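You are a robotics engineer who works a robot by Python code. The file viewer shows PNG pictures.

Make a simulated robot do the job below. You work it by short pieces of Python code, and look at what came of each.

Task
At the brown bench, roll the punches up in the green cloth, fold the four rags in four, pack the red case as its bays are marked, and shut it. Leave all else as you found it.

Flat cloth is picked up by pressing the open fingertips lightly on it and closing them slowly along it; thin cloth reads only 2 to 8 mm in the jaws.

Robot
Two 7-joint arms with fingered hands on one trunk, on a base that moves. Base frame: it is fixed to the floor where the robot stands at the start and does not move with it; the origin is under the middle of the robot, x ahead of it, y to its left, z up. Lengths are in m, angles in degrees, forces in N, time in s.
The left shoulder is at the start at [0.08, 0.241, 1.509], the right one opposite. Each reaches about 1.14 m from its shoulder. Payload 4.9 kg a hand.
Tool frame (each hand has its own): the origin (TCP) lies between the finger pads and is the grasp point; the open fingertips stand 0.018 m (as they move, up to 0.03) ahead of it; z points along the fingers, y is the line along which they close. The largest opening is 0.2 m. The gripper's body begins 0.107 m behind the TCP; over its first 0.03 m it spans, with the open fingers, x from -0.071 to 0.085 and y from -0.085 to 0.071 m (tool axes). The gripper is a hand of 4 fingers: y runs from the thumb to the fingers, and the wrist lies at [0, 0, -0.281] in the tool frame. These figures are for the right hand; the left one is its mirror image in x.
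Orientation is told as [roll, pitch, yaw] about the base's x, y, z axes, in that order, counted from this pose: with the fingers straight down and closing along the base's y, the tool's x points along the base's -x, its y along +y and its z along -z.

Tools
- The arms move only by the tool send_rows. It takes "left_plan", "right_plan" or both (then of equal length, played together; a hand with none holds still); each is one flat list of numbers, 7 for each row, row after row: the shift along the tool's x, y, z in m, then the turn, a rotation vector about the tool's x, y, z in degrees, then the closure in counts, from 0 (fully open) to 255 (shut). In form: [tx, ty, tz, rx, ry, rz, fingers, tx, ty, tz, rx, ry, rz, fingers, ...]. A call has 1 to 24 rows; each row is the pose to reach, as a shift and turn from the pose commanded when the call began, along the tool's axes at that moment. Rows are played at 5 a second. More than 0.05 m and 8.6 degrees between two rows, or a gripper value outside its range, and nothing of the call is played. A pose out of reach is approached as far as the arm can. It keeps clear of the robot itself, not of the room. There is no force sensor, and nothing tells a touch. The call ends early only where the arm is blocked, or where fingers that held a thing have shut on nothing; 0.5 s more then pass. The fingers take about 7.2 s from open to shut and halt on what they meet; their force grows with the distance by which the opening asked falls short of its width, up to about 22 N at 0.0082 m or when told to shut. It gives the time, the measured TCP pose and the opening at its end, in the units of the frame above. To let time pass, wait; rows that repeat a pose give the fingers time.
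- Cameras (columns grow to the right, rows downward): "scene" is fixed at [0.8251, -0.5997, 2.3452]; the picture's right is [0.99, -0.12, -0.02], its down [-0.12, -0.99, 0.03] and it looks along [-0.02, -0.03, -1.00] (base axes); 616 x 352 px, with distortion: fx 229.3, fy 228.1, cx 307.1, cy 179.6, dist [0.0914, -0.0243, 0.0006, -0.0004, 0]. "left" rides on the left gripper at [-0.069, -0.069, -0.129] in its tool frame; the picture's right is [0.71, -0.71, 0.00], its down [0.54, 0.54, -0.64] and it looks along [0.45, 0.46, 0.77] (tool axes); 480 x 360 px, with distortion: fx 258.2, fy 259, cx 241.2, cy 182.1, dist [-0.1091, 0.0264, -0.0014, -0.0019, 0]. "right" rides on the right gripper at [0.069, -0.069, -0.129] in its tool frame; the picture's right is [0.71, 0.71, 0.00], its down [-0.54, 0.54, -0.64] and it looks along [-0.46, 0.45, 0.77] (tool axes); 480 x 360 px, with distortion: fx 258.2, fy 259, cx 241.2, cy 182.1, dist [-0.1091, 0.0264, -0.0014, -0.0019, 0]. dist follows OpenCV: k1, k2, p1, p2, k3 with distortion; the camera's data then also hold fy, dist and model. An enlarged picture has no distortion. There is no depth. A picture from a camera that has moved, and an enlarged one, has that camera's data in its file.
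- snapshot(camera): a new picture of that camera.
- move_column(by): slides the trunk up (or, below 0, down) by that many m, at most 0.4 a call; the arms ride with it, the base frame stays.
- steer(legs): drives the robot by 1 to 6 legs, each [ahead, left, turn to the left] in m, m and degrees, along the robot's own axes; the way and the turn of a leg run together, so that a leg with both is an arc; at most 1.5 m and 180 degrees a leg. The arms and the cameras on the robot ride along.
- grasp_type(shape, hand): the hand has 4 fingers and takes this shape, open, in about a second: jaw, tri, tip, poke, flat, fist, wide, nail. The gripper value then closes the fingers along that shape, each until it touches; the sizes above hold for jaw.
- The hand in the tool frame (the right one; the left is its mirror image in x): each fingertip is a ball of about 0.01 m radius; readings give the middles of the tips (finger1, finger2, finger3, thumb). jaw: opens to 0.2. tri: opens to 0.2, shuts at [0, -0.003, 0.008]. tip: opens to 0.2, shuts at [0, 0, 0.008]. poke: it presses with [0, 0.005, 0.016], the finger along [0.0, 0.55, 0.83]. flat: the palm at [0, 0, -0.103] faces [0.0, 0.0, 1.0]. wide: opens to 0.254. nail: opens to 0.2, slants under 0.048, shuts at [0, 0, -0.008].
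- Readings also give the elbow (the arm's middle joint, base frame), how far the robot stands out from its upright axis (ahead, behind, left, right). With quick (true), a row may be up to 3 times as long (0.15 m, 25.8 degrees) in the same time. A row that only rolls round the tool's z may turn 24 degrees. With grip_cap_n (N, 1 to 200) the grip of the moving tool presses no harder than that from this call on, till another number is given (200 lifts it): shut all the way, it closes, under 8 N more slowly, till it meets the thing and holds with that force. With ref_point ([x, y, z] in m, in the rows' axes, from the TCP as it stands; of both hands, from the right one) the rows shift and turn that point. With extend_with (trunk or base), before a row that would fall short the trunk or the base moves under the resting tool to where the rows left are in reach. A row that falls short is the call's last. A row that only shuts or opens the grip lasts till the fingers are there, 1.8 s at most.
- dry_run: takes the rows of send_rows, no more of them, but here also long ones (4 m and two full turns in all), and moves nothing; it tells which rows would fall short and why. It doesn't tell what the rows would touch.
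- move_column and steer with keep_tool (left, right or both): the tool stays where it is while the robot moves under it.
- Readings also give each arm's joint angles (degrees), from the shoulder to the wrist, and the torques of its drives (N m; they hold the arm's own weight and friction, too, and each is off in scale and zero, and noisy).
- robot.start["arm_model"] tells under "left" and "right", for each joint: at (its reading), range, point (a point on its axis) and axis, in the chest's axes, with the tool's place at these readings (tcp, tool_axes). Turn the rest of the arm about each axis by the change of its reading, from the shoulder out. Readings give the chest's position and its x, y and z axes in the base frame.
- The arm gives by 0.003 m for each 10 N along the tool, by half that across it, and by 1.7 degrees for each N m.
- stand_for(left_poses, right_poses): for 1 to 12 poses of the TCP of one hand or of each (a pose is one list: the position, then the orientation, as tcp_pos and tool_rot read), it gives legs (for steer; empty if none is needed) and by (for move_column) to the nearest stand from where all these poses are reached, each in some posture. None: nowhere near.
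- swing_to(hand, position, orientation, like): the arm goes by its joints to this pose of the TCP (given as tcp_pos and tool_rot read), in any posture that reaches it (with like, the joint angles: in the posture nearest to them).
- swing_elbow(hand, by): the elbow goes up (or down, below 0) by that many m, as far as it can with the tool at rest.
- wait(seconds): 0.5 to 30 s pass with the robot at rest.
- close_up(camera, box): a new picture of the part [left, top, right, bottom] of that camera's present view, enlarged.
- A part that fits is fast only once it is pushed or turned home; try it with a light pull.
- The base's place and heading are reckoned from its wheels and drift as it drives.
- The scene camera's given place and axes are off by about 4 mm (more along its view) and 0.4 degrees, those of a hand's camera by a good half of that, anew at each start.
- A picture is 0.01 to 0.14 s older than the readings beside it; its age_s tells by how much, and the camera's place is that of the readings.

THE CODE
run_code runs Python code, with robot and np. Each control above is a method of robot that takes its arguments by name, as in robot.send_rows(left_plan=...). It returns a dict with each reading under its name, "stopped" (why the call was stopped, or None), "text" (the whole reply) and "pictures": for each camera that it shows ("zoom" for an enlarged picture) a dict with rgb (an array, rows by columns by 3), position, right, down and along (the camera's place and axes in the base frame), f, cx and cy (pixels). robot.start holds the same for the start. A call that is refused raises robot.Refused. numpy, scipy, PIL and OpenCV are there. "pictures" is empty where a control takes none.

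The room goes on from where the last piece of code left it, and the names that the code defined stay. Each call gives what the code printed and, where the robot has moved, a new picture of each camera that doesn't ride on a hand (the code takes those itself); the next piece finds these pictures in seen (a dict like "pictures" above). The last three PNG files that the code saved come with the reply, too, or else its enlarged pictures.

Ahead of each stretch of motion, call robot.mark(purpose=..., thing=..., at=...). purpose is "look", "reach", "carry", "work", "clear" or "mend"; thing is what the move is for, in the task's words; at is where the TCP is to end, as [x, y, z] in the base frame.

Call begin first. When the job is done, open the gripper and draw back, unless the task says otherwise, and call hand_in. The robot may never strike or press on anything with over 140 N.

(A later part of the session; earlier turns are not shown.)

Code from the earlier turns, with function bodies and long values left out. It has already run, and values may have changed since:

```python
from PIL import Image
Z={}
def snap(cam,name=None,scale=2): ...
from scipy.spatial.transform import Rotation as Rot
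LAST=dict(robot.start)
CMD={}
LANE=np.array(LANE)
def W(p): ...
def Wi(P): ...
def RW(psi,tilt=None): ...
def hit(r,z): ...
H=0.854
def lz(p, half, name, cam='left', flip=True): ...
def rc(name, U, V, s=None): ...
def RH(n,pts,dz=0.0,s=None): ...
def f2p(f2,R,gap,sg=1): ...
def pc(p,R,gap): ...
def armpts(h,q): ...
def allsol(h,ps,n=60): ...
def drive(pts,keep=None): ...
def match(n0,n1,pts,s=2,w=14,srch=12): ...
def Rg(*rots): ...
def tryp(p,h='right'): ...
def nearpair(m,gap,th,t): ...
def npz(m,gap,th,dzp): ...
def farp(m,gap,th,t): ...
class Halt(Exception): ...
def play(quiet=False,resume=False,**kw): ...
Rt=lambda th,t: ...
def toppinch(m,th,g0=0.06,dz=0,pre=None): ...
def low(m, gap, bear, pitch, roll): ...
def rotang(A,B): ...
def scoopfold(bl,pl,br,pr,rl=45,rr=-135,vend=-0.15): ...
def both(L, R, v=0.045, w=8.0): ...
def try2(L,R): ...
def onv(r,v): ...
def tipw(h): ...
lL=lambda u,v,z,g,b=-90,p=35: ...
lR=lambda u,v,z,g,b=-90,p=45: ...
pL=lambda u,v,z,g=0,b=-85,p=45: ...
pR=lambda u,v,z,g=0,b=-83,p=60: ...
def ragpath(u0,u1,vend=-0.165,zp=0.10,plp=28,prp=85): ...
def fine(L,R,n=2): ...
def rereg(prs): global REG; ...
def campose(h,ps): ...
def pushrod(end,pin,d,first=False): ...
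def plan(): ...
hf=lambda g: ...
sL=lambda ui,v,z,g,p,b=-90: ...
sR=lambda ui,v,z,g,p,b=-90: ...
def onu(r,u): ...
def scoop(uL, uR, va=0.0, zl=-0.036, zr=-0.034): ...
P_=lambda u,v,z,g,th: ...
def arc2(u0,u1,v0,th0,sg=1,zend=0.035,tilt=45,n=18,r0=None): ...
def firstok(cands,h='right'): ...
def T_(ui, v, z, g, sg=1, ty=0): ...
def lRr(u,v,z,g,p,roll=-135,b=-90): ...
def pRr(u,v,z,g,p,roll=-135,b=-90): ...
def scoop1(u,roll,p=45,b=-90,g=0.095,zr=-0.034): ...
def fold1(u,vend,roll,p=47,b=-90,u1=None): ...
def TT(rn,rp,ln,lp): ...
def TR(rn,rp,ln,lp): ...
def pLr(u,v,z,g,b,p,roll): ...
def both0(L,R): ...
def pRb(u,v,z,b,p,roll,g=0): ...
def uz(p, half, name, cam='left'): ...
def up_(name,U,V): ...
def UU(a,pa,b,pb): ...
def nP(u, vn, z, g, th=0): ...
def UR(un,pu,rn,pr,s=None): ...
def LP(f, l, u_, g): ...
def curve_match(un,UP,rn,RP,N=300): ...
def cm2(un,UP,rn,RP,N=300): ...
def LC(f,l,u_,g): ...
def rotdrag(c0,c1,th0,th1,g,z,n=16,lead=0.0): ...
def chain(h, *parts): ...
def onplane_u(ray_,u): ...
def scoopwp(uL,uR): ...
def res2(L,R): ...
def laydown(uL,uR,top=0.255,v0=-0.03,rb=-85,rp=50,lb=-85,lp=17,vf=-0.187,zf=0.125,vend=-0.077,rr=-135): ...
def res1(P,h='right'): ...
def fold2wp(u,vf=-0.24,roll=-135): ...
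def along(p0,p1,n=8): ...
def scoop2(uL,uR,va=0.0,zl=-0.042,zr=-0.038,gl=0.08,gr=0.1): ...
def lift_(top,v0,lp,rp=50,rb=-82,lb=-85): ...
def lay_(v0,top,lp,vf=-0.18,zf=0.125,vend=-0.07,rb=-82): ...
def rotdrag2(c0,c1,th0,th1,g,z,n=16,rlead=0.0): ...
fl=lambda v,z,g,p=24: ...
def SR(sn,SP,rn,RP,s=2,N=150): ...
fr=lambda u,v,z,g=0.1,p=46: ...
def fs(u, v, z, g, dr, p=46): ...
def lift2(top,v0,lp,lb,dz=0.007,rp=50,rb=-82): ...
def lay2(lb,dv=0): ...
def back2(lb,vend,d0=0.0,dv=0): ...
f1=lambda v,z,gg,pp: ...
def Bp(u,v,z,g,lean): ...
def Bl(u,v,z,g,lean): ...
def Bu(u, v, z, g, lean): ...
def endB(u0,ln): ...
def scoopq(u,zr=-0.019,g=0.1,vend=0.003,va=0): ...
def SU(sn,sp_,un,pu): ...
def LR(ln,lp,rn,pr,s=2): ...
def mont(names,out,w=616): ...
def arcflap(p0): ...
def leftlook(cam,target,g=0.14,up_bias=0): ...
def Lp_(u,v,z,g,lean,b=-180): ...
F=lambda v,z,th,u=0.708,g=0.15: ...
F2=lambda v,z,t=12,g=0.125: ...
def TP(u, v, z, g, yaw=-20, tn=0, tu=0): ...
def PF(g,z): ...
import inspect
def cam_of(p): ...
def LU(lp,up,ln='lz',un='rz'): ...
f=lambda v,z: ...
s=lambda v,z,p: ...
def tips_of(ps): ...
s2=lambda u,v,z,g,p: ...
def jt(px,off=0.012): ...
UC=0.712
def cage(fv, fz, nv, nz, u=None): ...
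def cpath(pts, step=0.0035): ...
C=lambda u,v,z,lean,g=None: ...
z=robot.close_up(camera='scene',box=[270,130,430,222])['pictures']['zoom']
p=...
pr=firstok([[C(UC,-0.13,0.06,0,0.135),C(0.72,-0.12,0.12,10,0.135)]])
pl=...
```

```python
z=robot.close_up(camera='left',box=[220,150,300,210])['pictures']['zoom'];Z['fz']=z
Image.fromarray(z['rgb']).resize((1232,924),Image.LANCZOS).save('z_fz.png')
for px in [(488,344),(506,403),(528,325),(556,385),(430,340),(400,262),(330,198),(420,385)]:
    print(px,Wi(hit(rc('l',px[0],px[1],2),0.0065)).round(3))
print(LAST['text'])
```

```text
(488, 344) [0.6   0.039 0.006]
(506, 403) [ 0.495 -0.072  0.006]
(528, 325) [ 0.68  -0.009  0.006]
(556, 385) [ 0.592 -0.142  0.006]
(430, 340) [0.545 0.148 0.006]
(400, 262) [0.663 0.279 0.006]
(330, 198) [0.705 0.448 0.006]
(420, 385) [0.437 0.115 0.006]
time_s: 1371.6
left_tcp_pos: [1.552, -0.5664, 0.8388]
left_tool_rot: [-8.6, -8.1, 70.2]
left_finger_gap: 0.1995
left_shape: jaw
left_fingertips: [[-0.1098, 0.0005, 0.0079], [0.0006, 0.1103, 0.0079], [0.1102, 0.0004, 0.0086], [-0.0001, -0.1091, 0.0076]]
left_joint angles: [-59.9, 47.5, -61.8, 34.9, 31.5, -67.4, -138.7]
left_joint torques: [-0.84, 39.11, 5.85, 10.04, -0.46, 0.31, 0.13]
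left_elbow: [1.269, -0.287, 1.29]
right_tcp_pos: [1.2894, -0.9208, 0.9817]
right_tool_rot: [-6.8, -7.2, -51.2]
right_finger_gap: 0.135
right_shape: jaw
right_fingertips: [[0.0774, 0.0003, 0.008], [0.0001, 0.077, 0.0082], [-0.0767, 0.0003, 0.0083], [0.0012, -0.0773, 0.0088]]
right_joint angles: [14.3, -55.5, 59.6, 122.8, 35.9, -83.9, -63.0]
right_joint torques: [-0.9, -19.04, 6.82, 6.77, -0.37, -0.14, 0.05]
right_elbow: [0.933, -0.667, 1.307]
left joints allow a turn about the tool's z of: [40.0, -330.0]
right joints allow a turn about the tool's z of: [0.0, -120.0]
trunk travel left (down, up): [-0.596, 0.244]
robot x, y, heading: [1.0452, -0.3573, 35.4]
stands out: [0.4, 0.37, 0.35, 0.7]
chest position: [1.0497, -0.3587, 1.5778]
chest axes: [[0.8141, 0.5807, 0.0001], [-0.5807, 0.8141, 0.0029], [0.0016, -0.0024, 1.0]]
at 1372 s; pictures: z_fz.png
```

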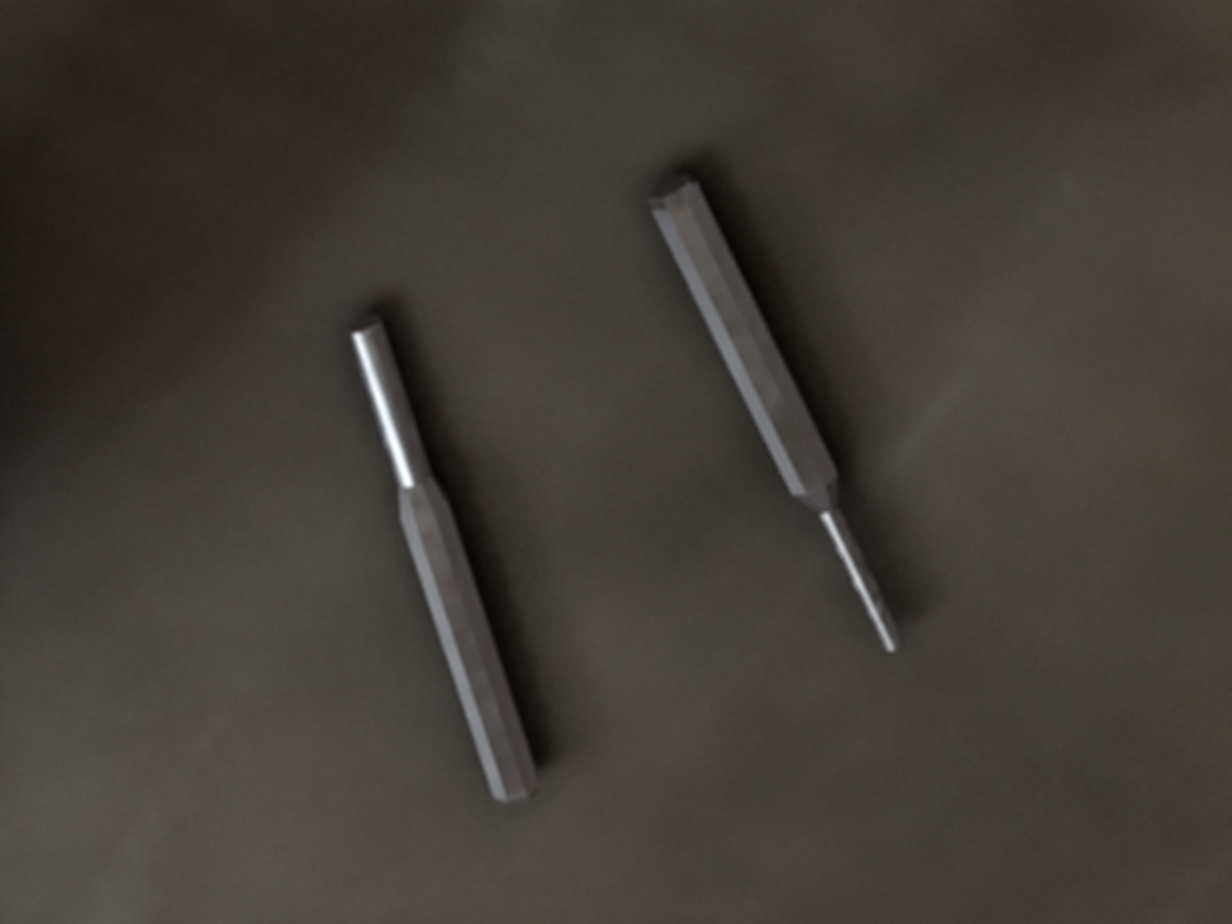

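```python
import types
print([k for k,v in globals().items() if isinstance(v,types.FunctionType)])
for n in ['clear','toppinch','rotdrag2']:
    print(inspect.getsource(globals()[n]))
print(LANE)
snap('right','r');uz([0.70,-0.13,H+0.0],0.15,'rz','right')
z=robot.close_up(camera='scene',box=[350,190,420,230])['pictures']['zoom'];Z['sz']=z
Image.fromarray(z['rgb']).resize((1232,int(1232*z['rgb'].shape[0]/z['rgb'].shape[1])),Image.LANCZOS).save('z_sz.png')
```

```text
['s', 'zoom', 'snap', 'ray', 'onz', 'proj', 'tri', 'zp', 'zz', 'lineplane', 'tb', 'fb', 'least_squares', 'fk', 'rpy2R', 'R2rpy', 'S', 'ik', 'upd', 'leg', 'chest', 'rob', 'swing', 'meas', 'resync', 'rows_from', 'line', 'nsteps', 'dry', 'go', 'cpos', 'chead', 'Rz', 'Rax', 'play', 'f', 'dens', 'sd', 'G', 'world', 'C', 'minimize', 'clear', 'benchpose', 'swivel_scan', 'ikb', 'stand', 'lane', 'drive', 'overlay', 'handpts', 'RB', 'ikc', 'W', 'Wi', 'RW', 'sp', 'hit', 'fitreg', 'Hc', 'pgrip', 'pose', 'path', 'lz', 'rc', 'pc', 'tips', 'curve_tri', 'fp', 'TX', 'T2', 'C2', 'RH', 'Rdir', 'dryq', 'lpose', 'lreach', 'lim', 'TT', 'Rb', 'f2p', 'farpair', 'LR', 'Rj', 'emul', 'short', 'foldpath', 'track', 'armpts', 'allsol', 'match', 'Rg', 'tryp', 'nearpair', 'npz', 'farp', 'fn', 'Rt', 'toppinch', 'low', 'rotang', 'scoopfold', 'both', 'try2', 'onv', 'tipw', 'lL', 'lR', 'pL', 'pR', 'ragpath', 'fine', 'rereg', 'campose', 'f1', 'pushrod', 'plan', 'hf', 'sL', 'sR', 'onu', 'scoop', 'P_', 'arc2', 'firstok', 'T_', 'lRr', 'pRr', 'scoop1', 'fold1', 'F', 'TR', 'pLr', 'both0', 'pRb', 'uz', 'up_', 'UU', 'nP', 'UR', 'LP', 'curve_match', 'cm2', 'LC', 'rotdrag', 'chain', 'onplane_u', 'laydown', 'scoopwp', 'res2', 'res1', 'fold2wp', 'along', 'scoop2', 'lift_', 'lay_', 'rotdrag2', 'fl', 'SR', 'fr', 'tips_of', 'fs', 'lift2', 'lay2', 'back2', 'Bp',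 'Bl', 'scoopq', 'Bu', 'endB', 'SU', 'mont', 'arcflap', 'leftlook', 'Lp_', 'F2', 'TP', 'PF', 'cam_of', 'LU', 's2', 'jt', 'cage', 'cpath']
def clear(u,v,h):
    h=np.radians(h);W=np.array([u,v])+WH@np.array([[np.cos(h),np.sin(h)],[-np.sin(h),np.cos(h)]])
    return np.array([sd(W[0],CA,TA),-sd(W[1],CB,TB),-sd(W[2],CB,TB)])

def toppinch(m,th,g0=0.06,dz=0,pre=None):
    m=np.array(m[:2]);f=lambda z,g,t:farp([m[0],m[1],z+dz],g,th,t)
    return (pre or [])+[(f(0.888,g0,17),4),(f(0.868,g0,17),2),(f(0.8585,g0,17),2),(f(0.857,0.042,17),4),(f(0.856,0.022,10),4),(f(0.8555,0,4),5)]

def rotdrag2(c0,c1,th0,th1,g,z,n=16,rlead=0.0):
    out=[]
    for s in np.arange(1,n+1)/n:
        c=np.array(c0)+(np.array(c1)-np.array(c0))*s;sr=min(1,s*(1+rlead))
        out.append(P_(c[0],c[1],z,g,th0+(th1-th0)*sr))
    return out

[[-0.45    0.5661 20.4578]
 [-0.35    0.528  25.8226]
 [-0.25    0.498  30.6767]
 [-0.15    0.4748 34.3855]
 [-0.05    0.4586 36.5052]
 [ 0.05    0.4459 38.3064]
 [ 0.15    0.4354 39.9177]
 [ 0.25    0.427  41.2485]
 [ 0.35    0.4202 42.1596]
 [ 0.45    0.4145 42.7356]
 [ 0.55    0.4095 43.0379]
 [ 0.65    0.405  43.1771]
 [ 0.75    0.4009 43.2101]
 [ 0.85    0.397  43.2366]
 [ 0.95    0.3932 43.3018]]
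at 1372 s; pictures: s_r.png, z_rz.png, z_sz.png
```

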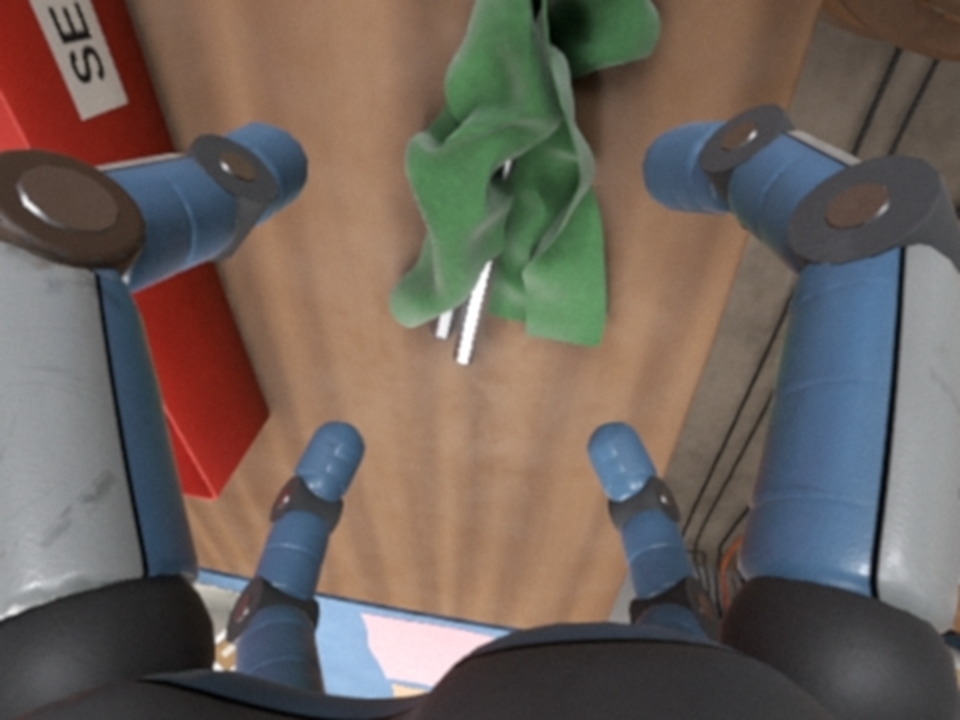

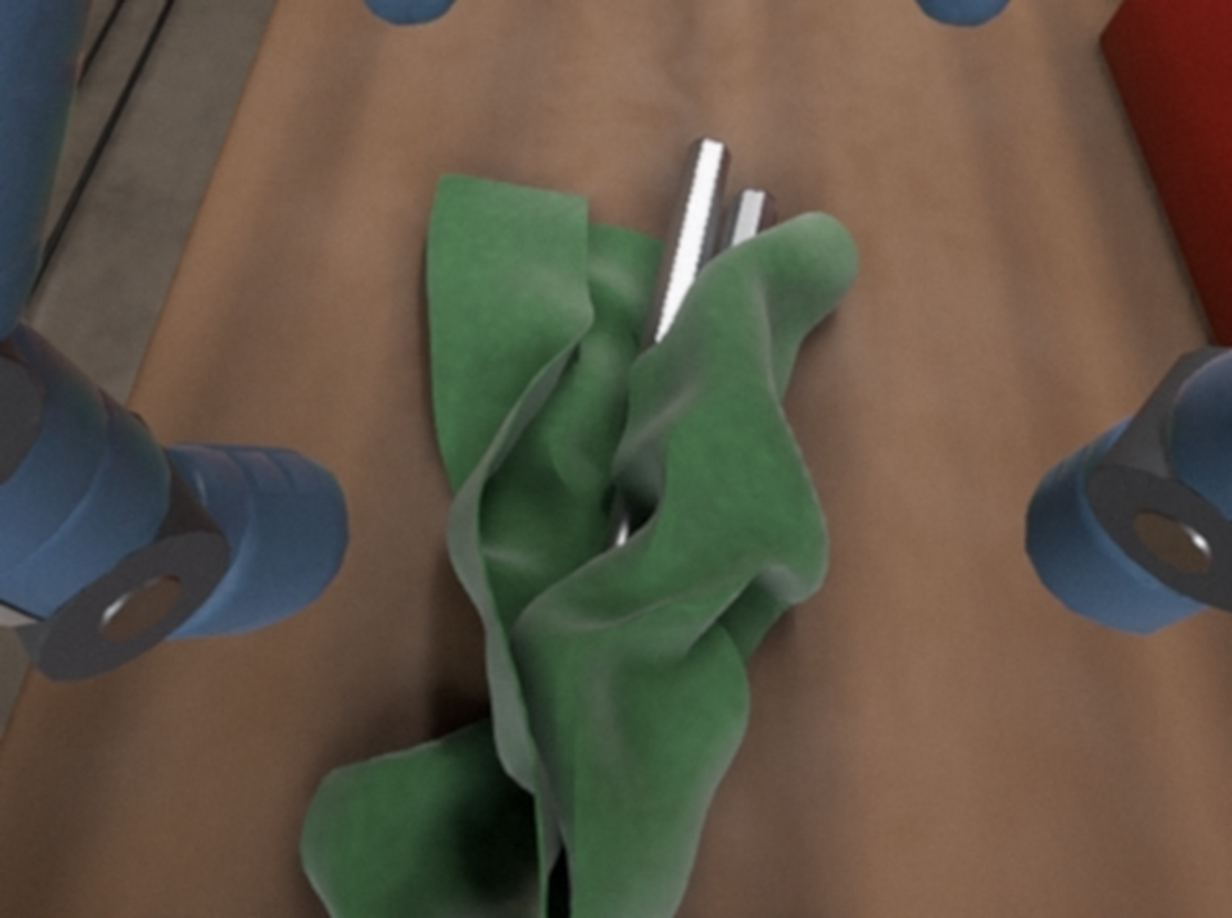

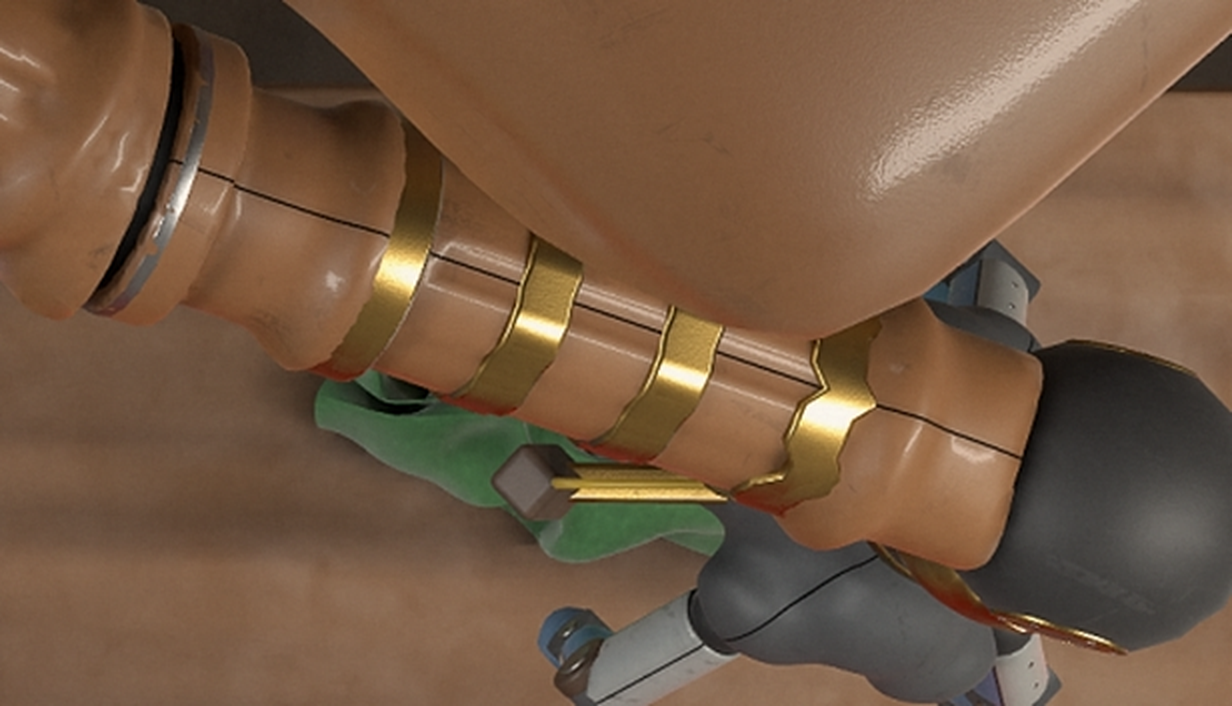

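```python
for p_ in [(712,145),(665,335),(755,195),(738,243),(622,535)]:print(p_,(Wi(hit(up_('rz',*p_),H+0.013))).round(4))
for p_ in [(585,200),(445,178),(855,255),(800,215),(600,228),(660,242)]:print(p_,(Wi(hit(up_('rz',*p_),H+0.012))).round(4))
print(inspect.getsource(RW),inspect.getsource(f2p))
```

```text
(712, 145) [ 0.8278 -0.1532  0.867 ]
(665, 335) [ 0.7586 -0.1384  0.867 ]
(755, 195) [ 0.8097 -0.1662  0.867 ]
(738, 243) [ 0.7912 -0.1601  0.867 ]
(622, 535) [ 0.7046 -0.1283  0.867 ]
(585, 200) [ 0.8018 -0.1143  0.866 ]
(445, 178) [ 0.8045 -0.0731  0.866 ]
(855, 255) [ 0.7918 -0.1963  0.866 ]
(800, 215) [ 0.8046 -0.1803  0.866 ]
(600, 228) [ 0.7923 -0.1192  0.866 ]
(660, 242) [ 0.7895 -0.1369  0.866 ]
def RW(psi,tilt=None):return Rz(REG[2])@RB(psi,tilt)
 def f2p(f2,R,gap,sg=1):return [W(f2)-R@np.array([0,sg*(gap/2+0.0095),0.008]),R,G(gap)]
at 1372 s; pictures: none, as the robot has not moved
```

```python
robot.mark(purpose='mend',thing='draw the two punches out of the bunched cloth',at=W([1.03,-0.165,H+0.022]).tolist())
pr=firstok([[(P_(0.80,-0.155,0.06,0.004,-14),22),(P_(0.801,-0.155,0.03,0.004,-14),3)]])
pl=firstok([[(leftlook((1.0,0.35,0.14),(0.76,-0.10,0.0),0.2),10)]],'left')
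play(right=pr,left=pl,resume=True);print(tipw('right'))
lz([0.76,-0.14,H+0.02],0.15,'lz');snap('right','r')
```

```text
cand 0 25
cand 0 10
left t 1378.3 tcp [0.9267 0.2132 0.9442] err [-2.  -0.4  0.5] gap 0.1998 q [-53.7, 47.6, -36.7, 35.0, 62.6, -77.1, -138.7]
right t 1378.3 tcp [ 0.8018 -0.1549  0.8914] err [ 0.8 -0.  -0.6] gap 0.0033 q [-1.1, -42.6, 72.6, 99.2, 40.7, -85.1, -58.8]
[[ 0.7947 -0.1436  0.0283]
 [ 0.8121 -0.1487  0.0293]
 [ 0.8087 -0.1665  0.0284]
 [ 0.7917 -0.1614  0.0283]]
at 1378 s; pictures: scene, z_lz.png, s_r.png
```

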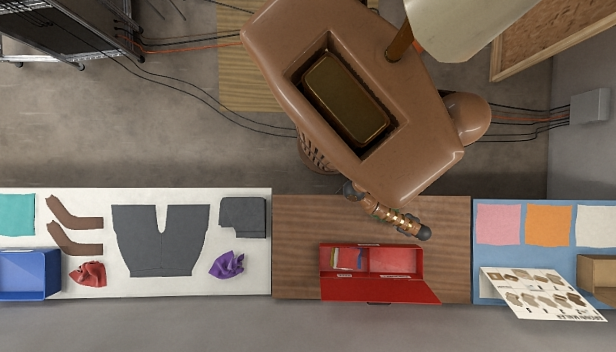

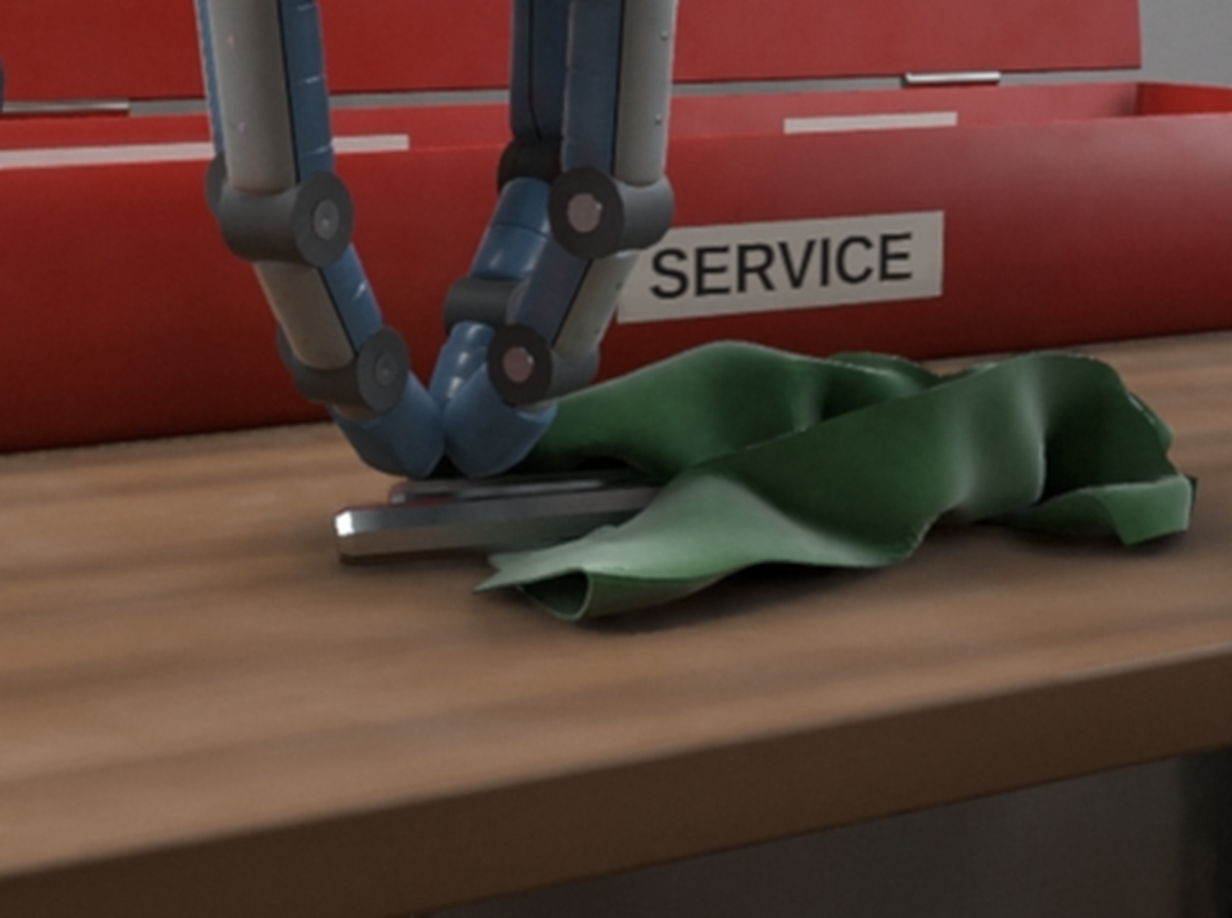

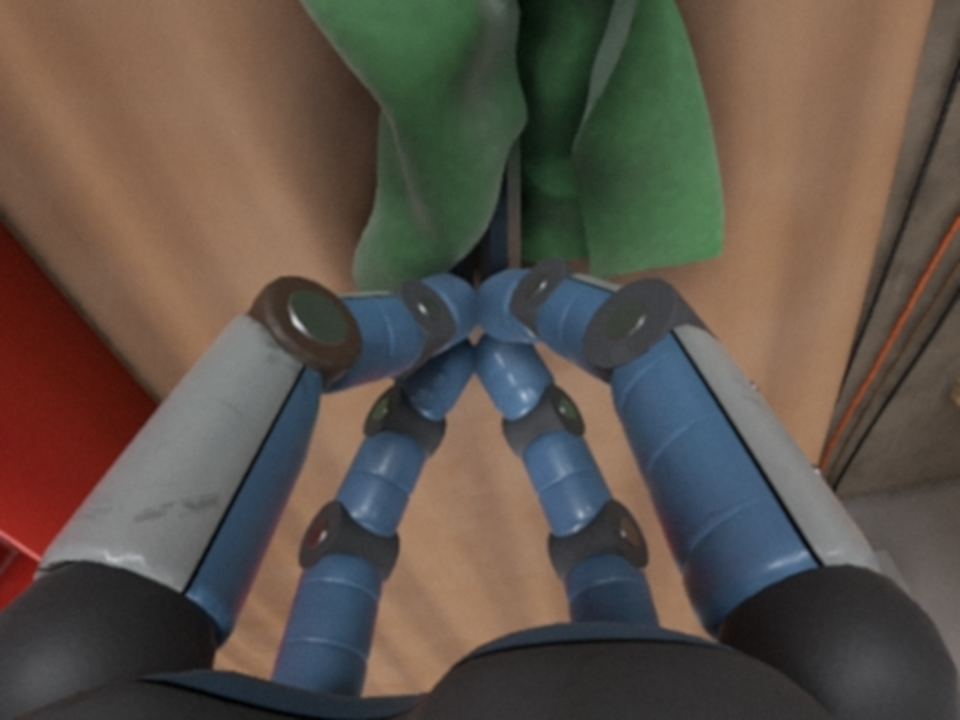

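```python
p=firstok([[(P_(0.801,-0.155,0.0205,0.004,-14),3),(P_(0.815,-0.157,0.0205,0.004,-14),2),(P_(0.87,-0.163,0.0205,0.004,-12),4)]])
play(right=p,resume=True);print(tipw('right'))
lz([0.8,-0.14,H+0.02],0.16,'lz');snap('right','r')
```

```text
cand 0 9
right t 1380.7 tcp [ 0.8709 -0.1626  0.8829] err [0.9 0.3 0.4] gap 0.0042 q [-13.0, -40.6, 79.1, 92.9, 40.1, -84.8, -57.5]
[[ 0.8635 -0.1515  0.0198]
 [ 0.881  -0.156   0.0208]
 [ 0.878  -0.1733  0.02  ]
 [ 0.8602 -0.1682  0.0204]]
at 1381 s; pictures: scene, z_lz.png, s_r.png
```

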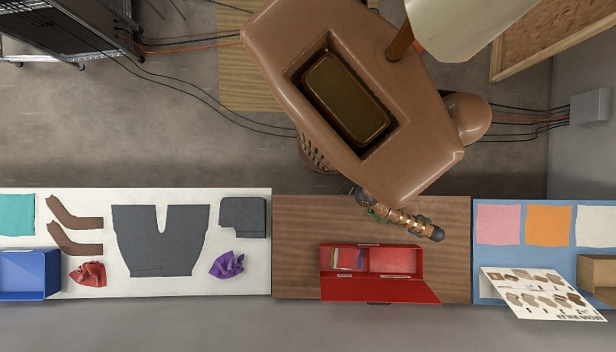

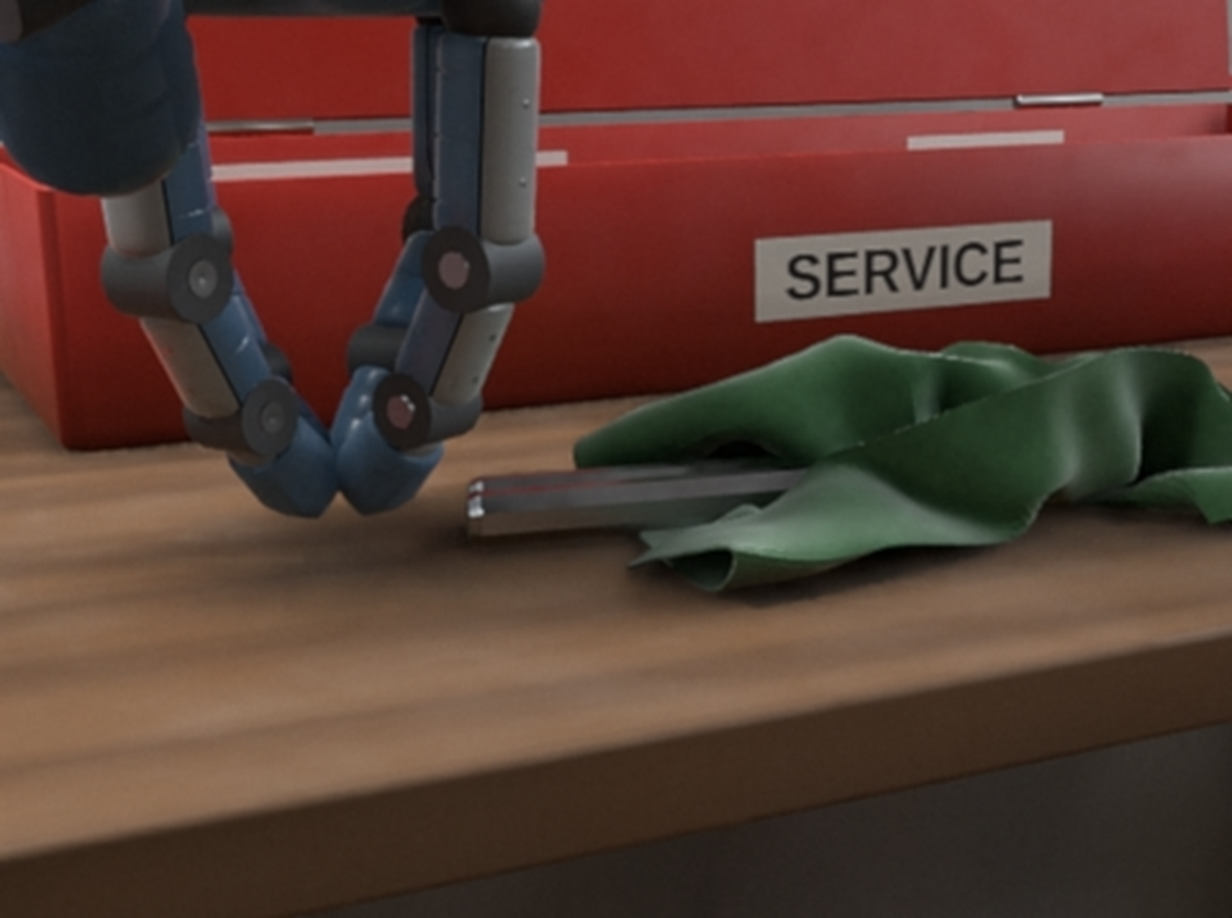

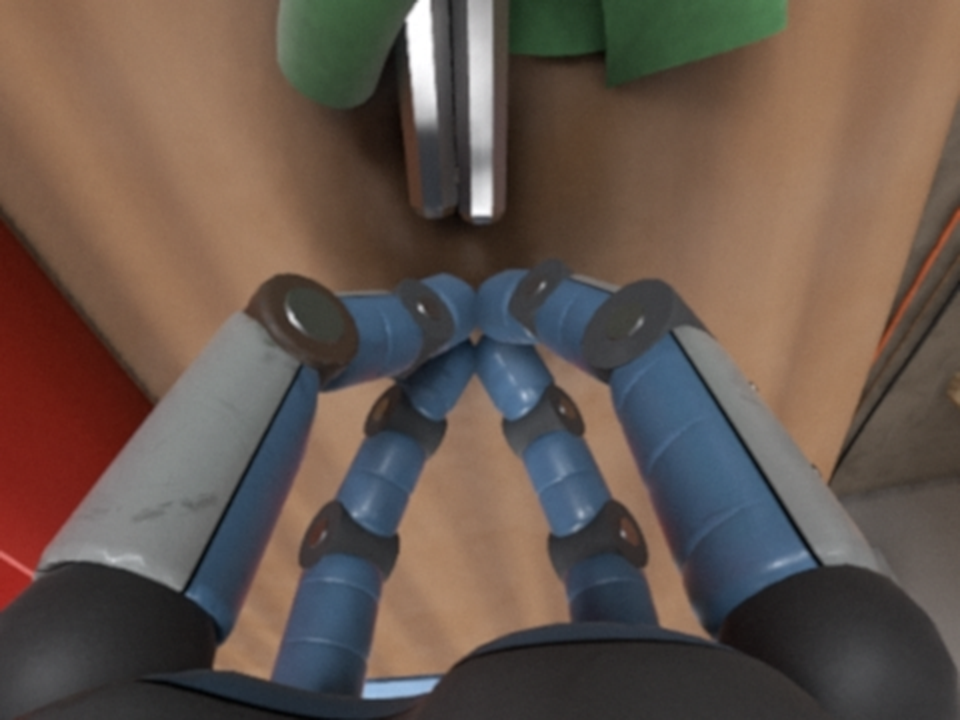

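```python
RH('r',[(432,212),(482,216),(425,20),(482,20),(610,82),(340,104)],0.013,2)
def Bu2(u,v,z,g,lean,yaw=0):
    a=hf(g);l=np.radians(lean);y=np.radians(yaw)
    return pRr(u+a*np.cos(l)*np.cos(y),v+a*np.cos(l)*np.sin(y),z+a*np.sin(l),g,90+lean,-135,-180+yaw)
q=Bu2(0.818,-0.157,0.0105,0.066,12,-12);print(tips_of(q).round(3),rotang(q[1],CMD['right'][1]) if 0 else np.degrees(Rot.from_matrix(q[1]@CMD['right'][1].T).magnitude()))
```

```text
(432, 212) [ 0.8318 -0.1689]
(482, 216) [ 0.8361 -0.1548]
(425, 20) [ 0.7836 -0.1574]
(482, 20) [ 0.7865 -0.144 ]
(610, 82) [ 0.8068 -0.1147]
(340, 104) [ 0.7973 -0.1844]
[[ 0.882 -0.14   0.023]
 [ 0.869 -0.199  0.023]
 [ 0.812 -0.186  0.01 ]
 [ 0.824 -0.128  0.01 ]] 90.6260375817681
at 1381 s; pictures: none, as the robot has not moved
```

```python
def GP(u,v,z,g,th=0,tn=0,tu=0,ref=(0,0),roll=0):
    # jaw, pairs square to the direction th; tn: wrist towards the robot, tu: wrist towards +u; ref: which place between the tips is put at (u,v,z)
    Rb_=lambda ax,a:Rot.from_rotvec(np.radians(a)*(W(np.array(ax,float))-W(np.zeros(3)))).as_matrix()
    y=np.radians(th);e1=np.array([np.cos(y),np.sin(y),0]);e2=np.array([-np.sin(y),np.cos(y),0])
    T=Rb_(e2,tu)@Rb_(e1,-tn);Tb=Rot.from_rotvec(np.radians(tu)*e2).as_matrix()@Rot.from_rotvec(-np.radians(tn)*e1).as_matrix()
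    off=Tb@(e1*ref[0]+e2*ref[1])*hf(g)
    return pc(np.array([u,v,H+z])-off,T@Rt(th+roll,0),g)
Q=lambda u,v,z,g:GP(u,v,z,g,-12,0,-12,(-1,0))
print(tips_of(Q(0.82,-0.159,0.0105,0.066)).round(3))
p=firstok([[(Q(0.84,-0.163,0.03,0.066),12),(Q(0.819,-0.159,0.024,0.066),2),(Q(0.817,-0.1585,0.0102,0.066),3),(Q(0.817,-0.1585,0.0098,0.034),7)]])
play(right=p,resume=True,grip_cap_n=15);print(tipw('right'))
lz([0.8,-0.14,H+0.02],0.16,'lz');snap('right','r')
```

```text
[[ 0.826 -0.13   0.01 ]
 [ 0.884 -0.142  0.023]
 [ 0.871 -0.201  0.023]
 [ 0.814 -0.188  0.01 ]]
cand 0 24
right t 1386.0 tcp [ 0.8339 -0.1616  0.8762] err [0.7 0.3 0.7] gap 0.0402 q [4.6, -39.3, 71.0, 98.4, 41.2, -73.4, -66.1]
[[ 0.8242 -0.139   0.013 ]
 [ 0.8519 -0.1506  0.0208]
 [ 0.8455 -0.1781  0.0215]
 [ 0.8144 -0.1761  0.0121]]
at 1387 s; pictures: scene, z_lz.png, s_r.png
```

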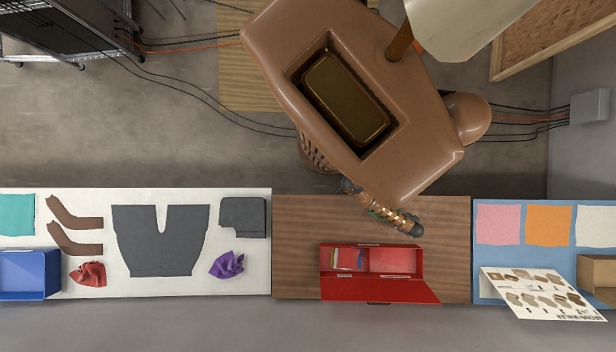

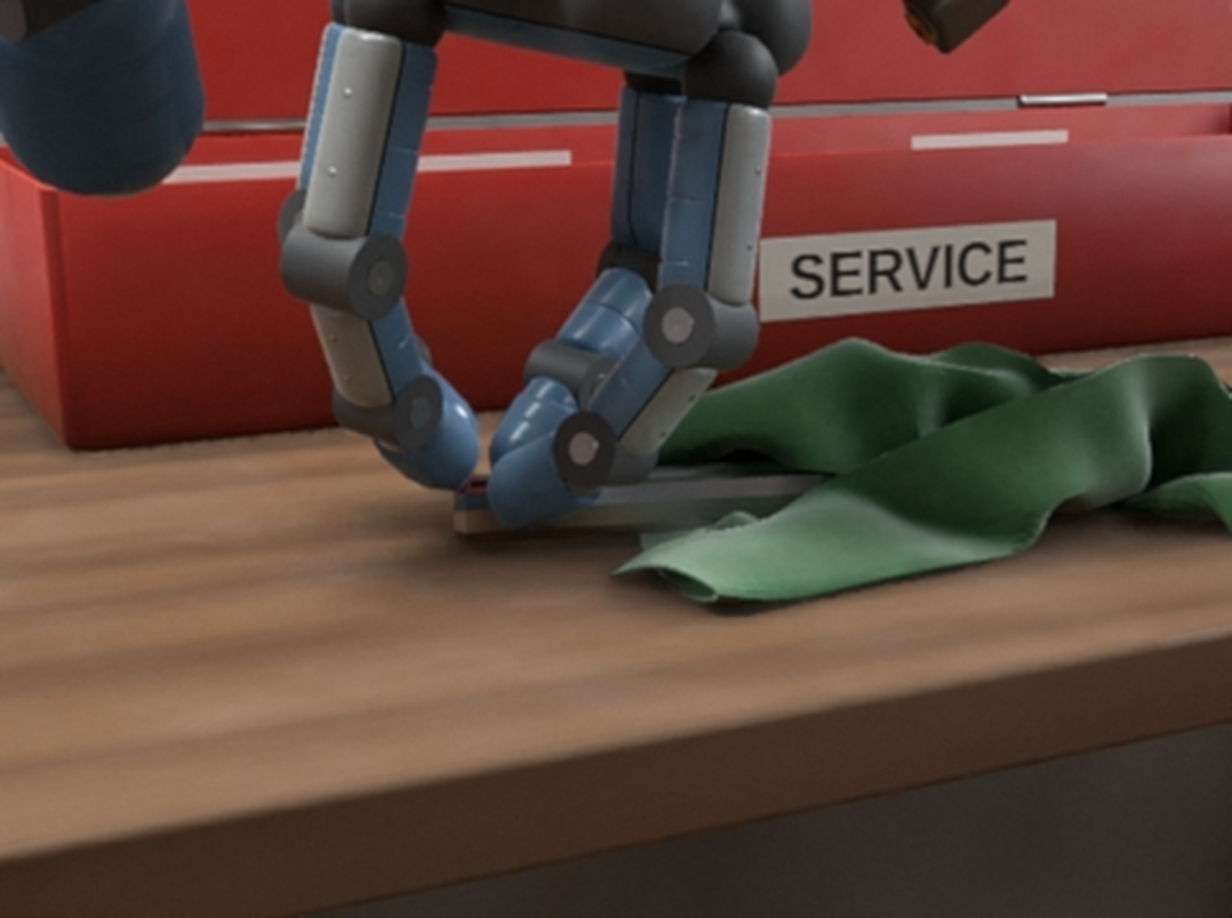

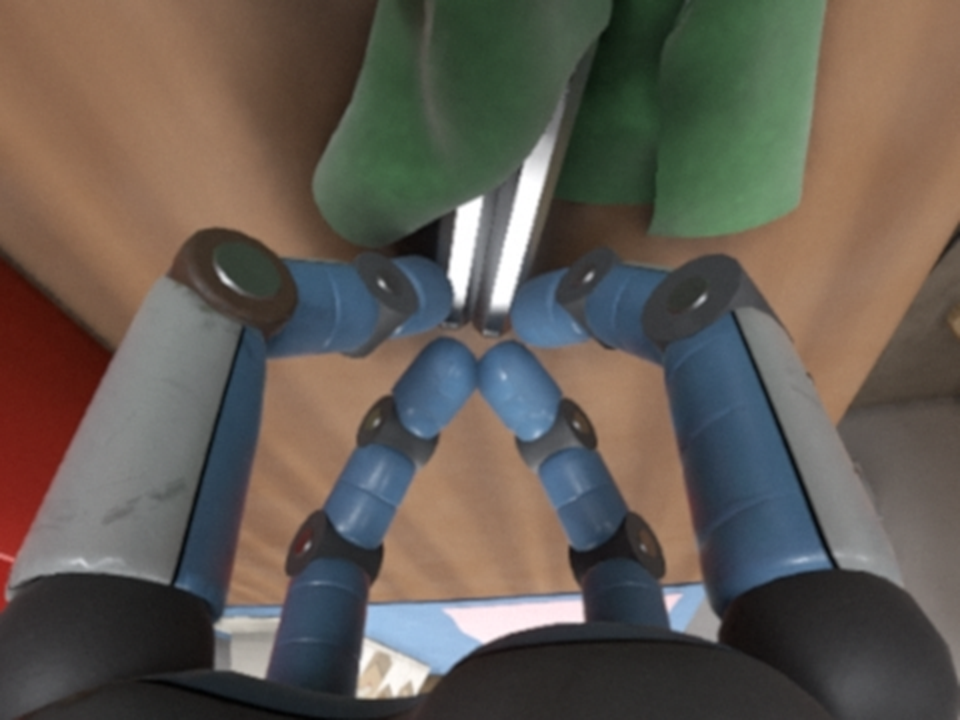

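```python
p=firstok([[(Q(0.83,-0.161,0.009,0.034),2),(Q(0.89,-0.17,0.009,0.034),5)]])
play(right=p,resume=True);print(tipw('right'))
lz([0.82,-0.14,H+0.02],0.16,'lz');snap('right','r')
```

```text
cand 0 7
right t 1388.7 tcp [ 0.9068 -0.1731  0.8754] err [0.5 0.4 0.7] gap 0.0372 q [-8.7, -37.4, 78.9, 92.8, 40.1, -73.9, -62.1]
[[ 0.9023 -0.1523  0.0143]
 [ 0.9184 -0.1652  0.0227]
 [ 0.9134 -0.1829  0.0227]
 [ 0.8892 -0.1856  0.0134]]
at 1389 s; pictures: scene, z_lz.png, s_r.png
```

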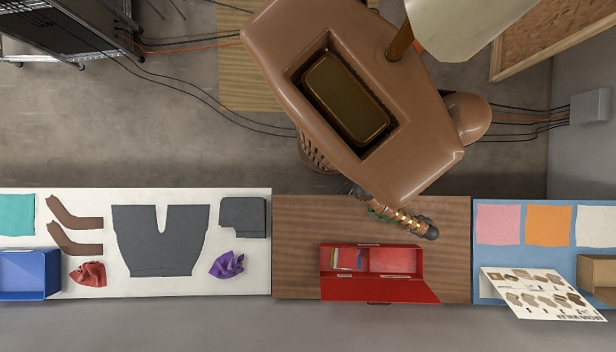

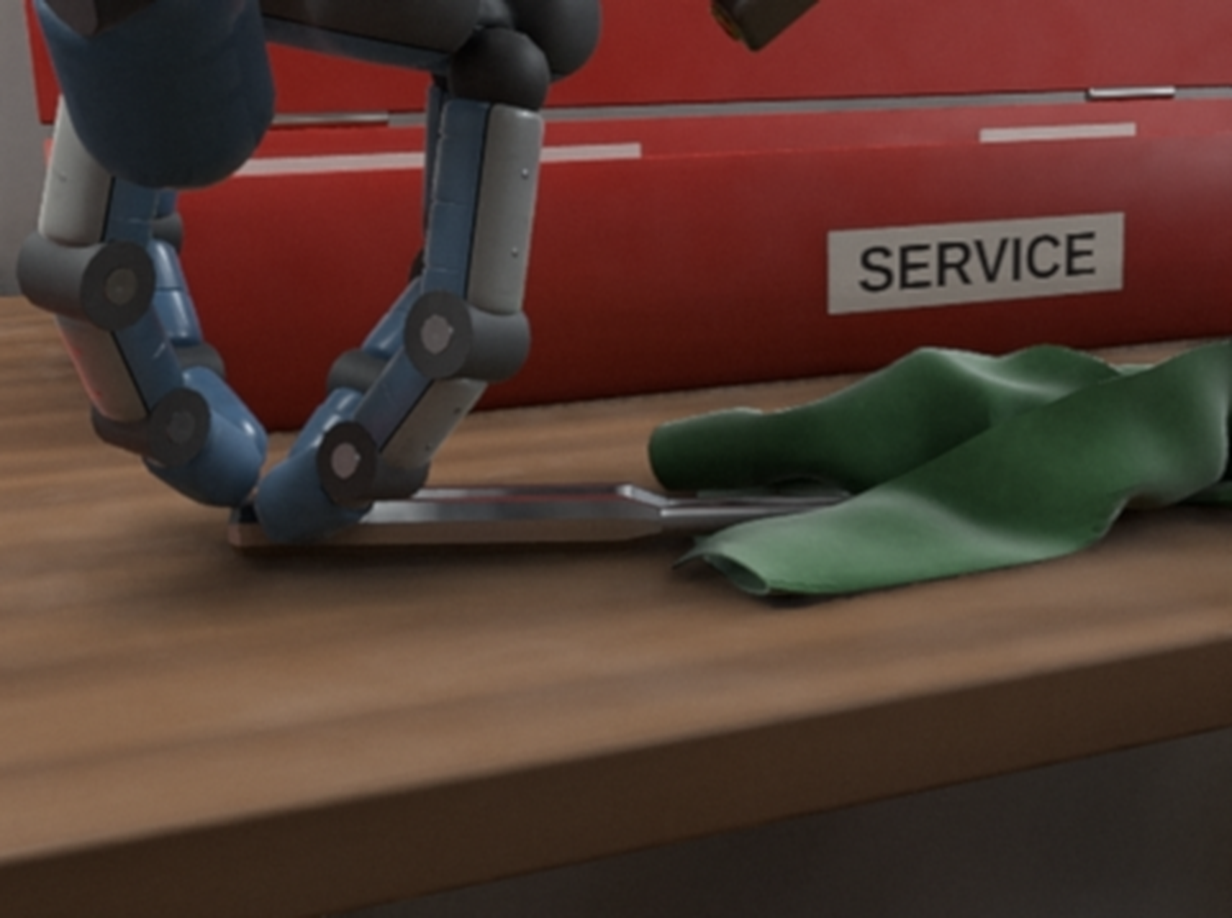

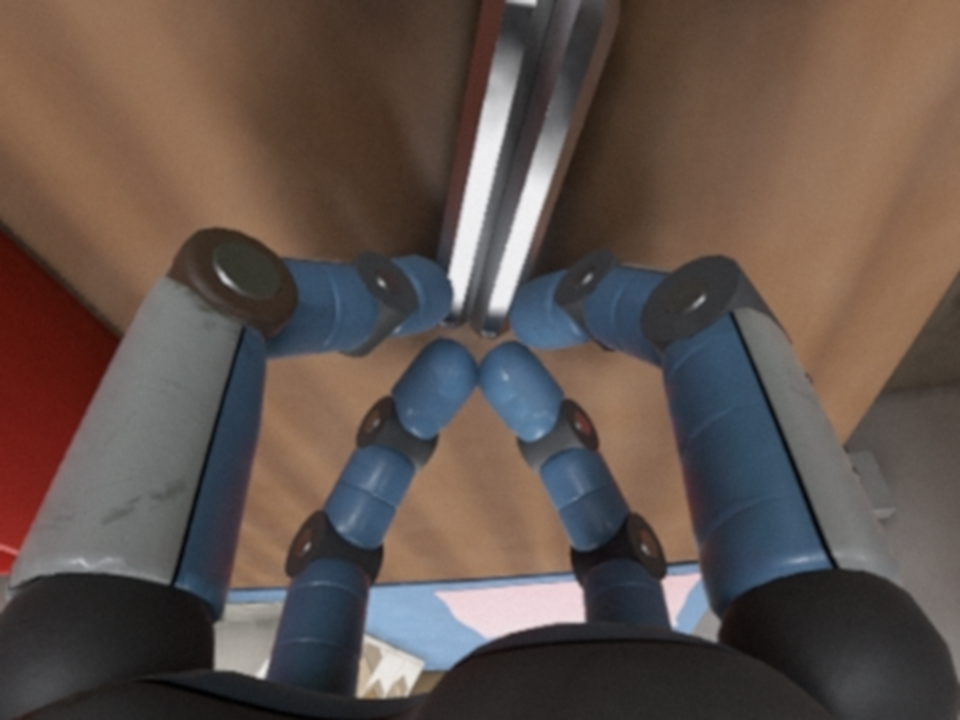

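```python
Q2=lambda u,v,z,g,th:GP(u,v,z,g,th,0,-12,(-1,0))
p=firstok([[(Q2(0.95,-0.168,0.009,0.034,-8),4),(Q2(1.04,-0.16,0.009,0.034,-2),6),(Q2(1.04,-0.16,0.0105,0.06,-2),5),(Q2(1.03,-0.16,0.05,0.07,-2),2)]])
play(right=p,resume=True);print(tipw('right'))
lz([0.72,-0.14,H+0.02],0.14,'lz');snap('right','r')
z=robot.close_up(camera='scene',box=[355,192,445,236])['pictures']['zoom'];Z['sz']=z
Image.fromarray(z['rgb']).resize((1232,int(1232*z['rgb'].shape[0]/z['rgb'].shape[1])),Image.LANCZOS).save('z_sz.png')
```

```text
cand 0 17
right t 1393.2 tcp [ 1.0595 -0.1608  0.9196] err [0.4 0.2 1.2] gap 0.0699 q [-35.3, -41.7, 91.8, 85.2, 45.0, -75.7, -60.7]
[[ 1.031  -0.1286  0.0514]
 [ 1.0923 -0.1308  0.0641]
 [ 1.0907 -0.1929  0.0646]
 [ 1.0294 -0.1914  0.0507]]
at 1393 s; pictures: scene, z_lz.png, s_r.png, z_sz.png
```

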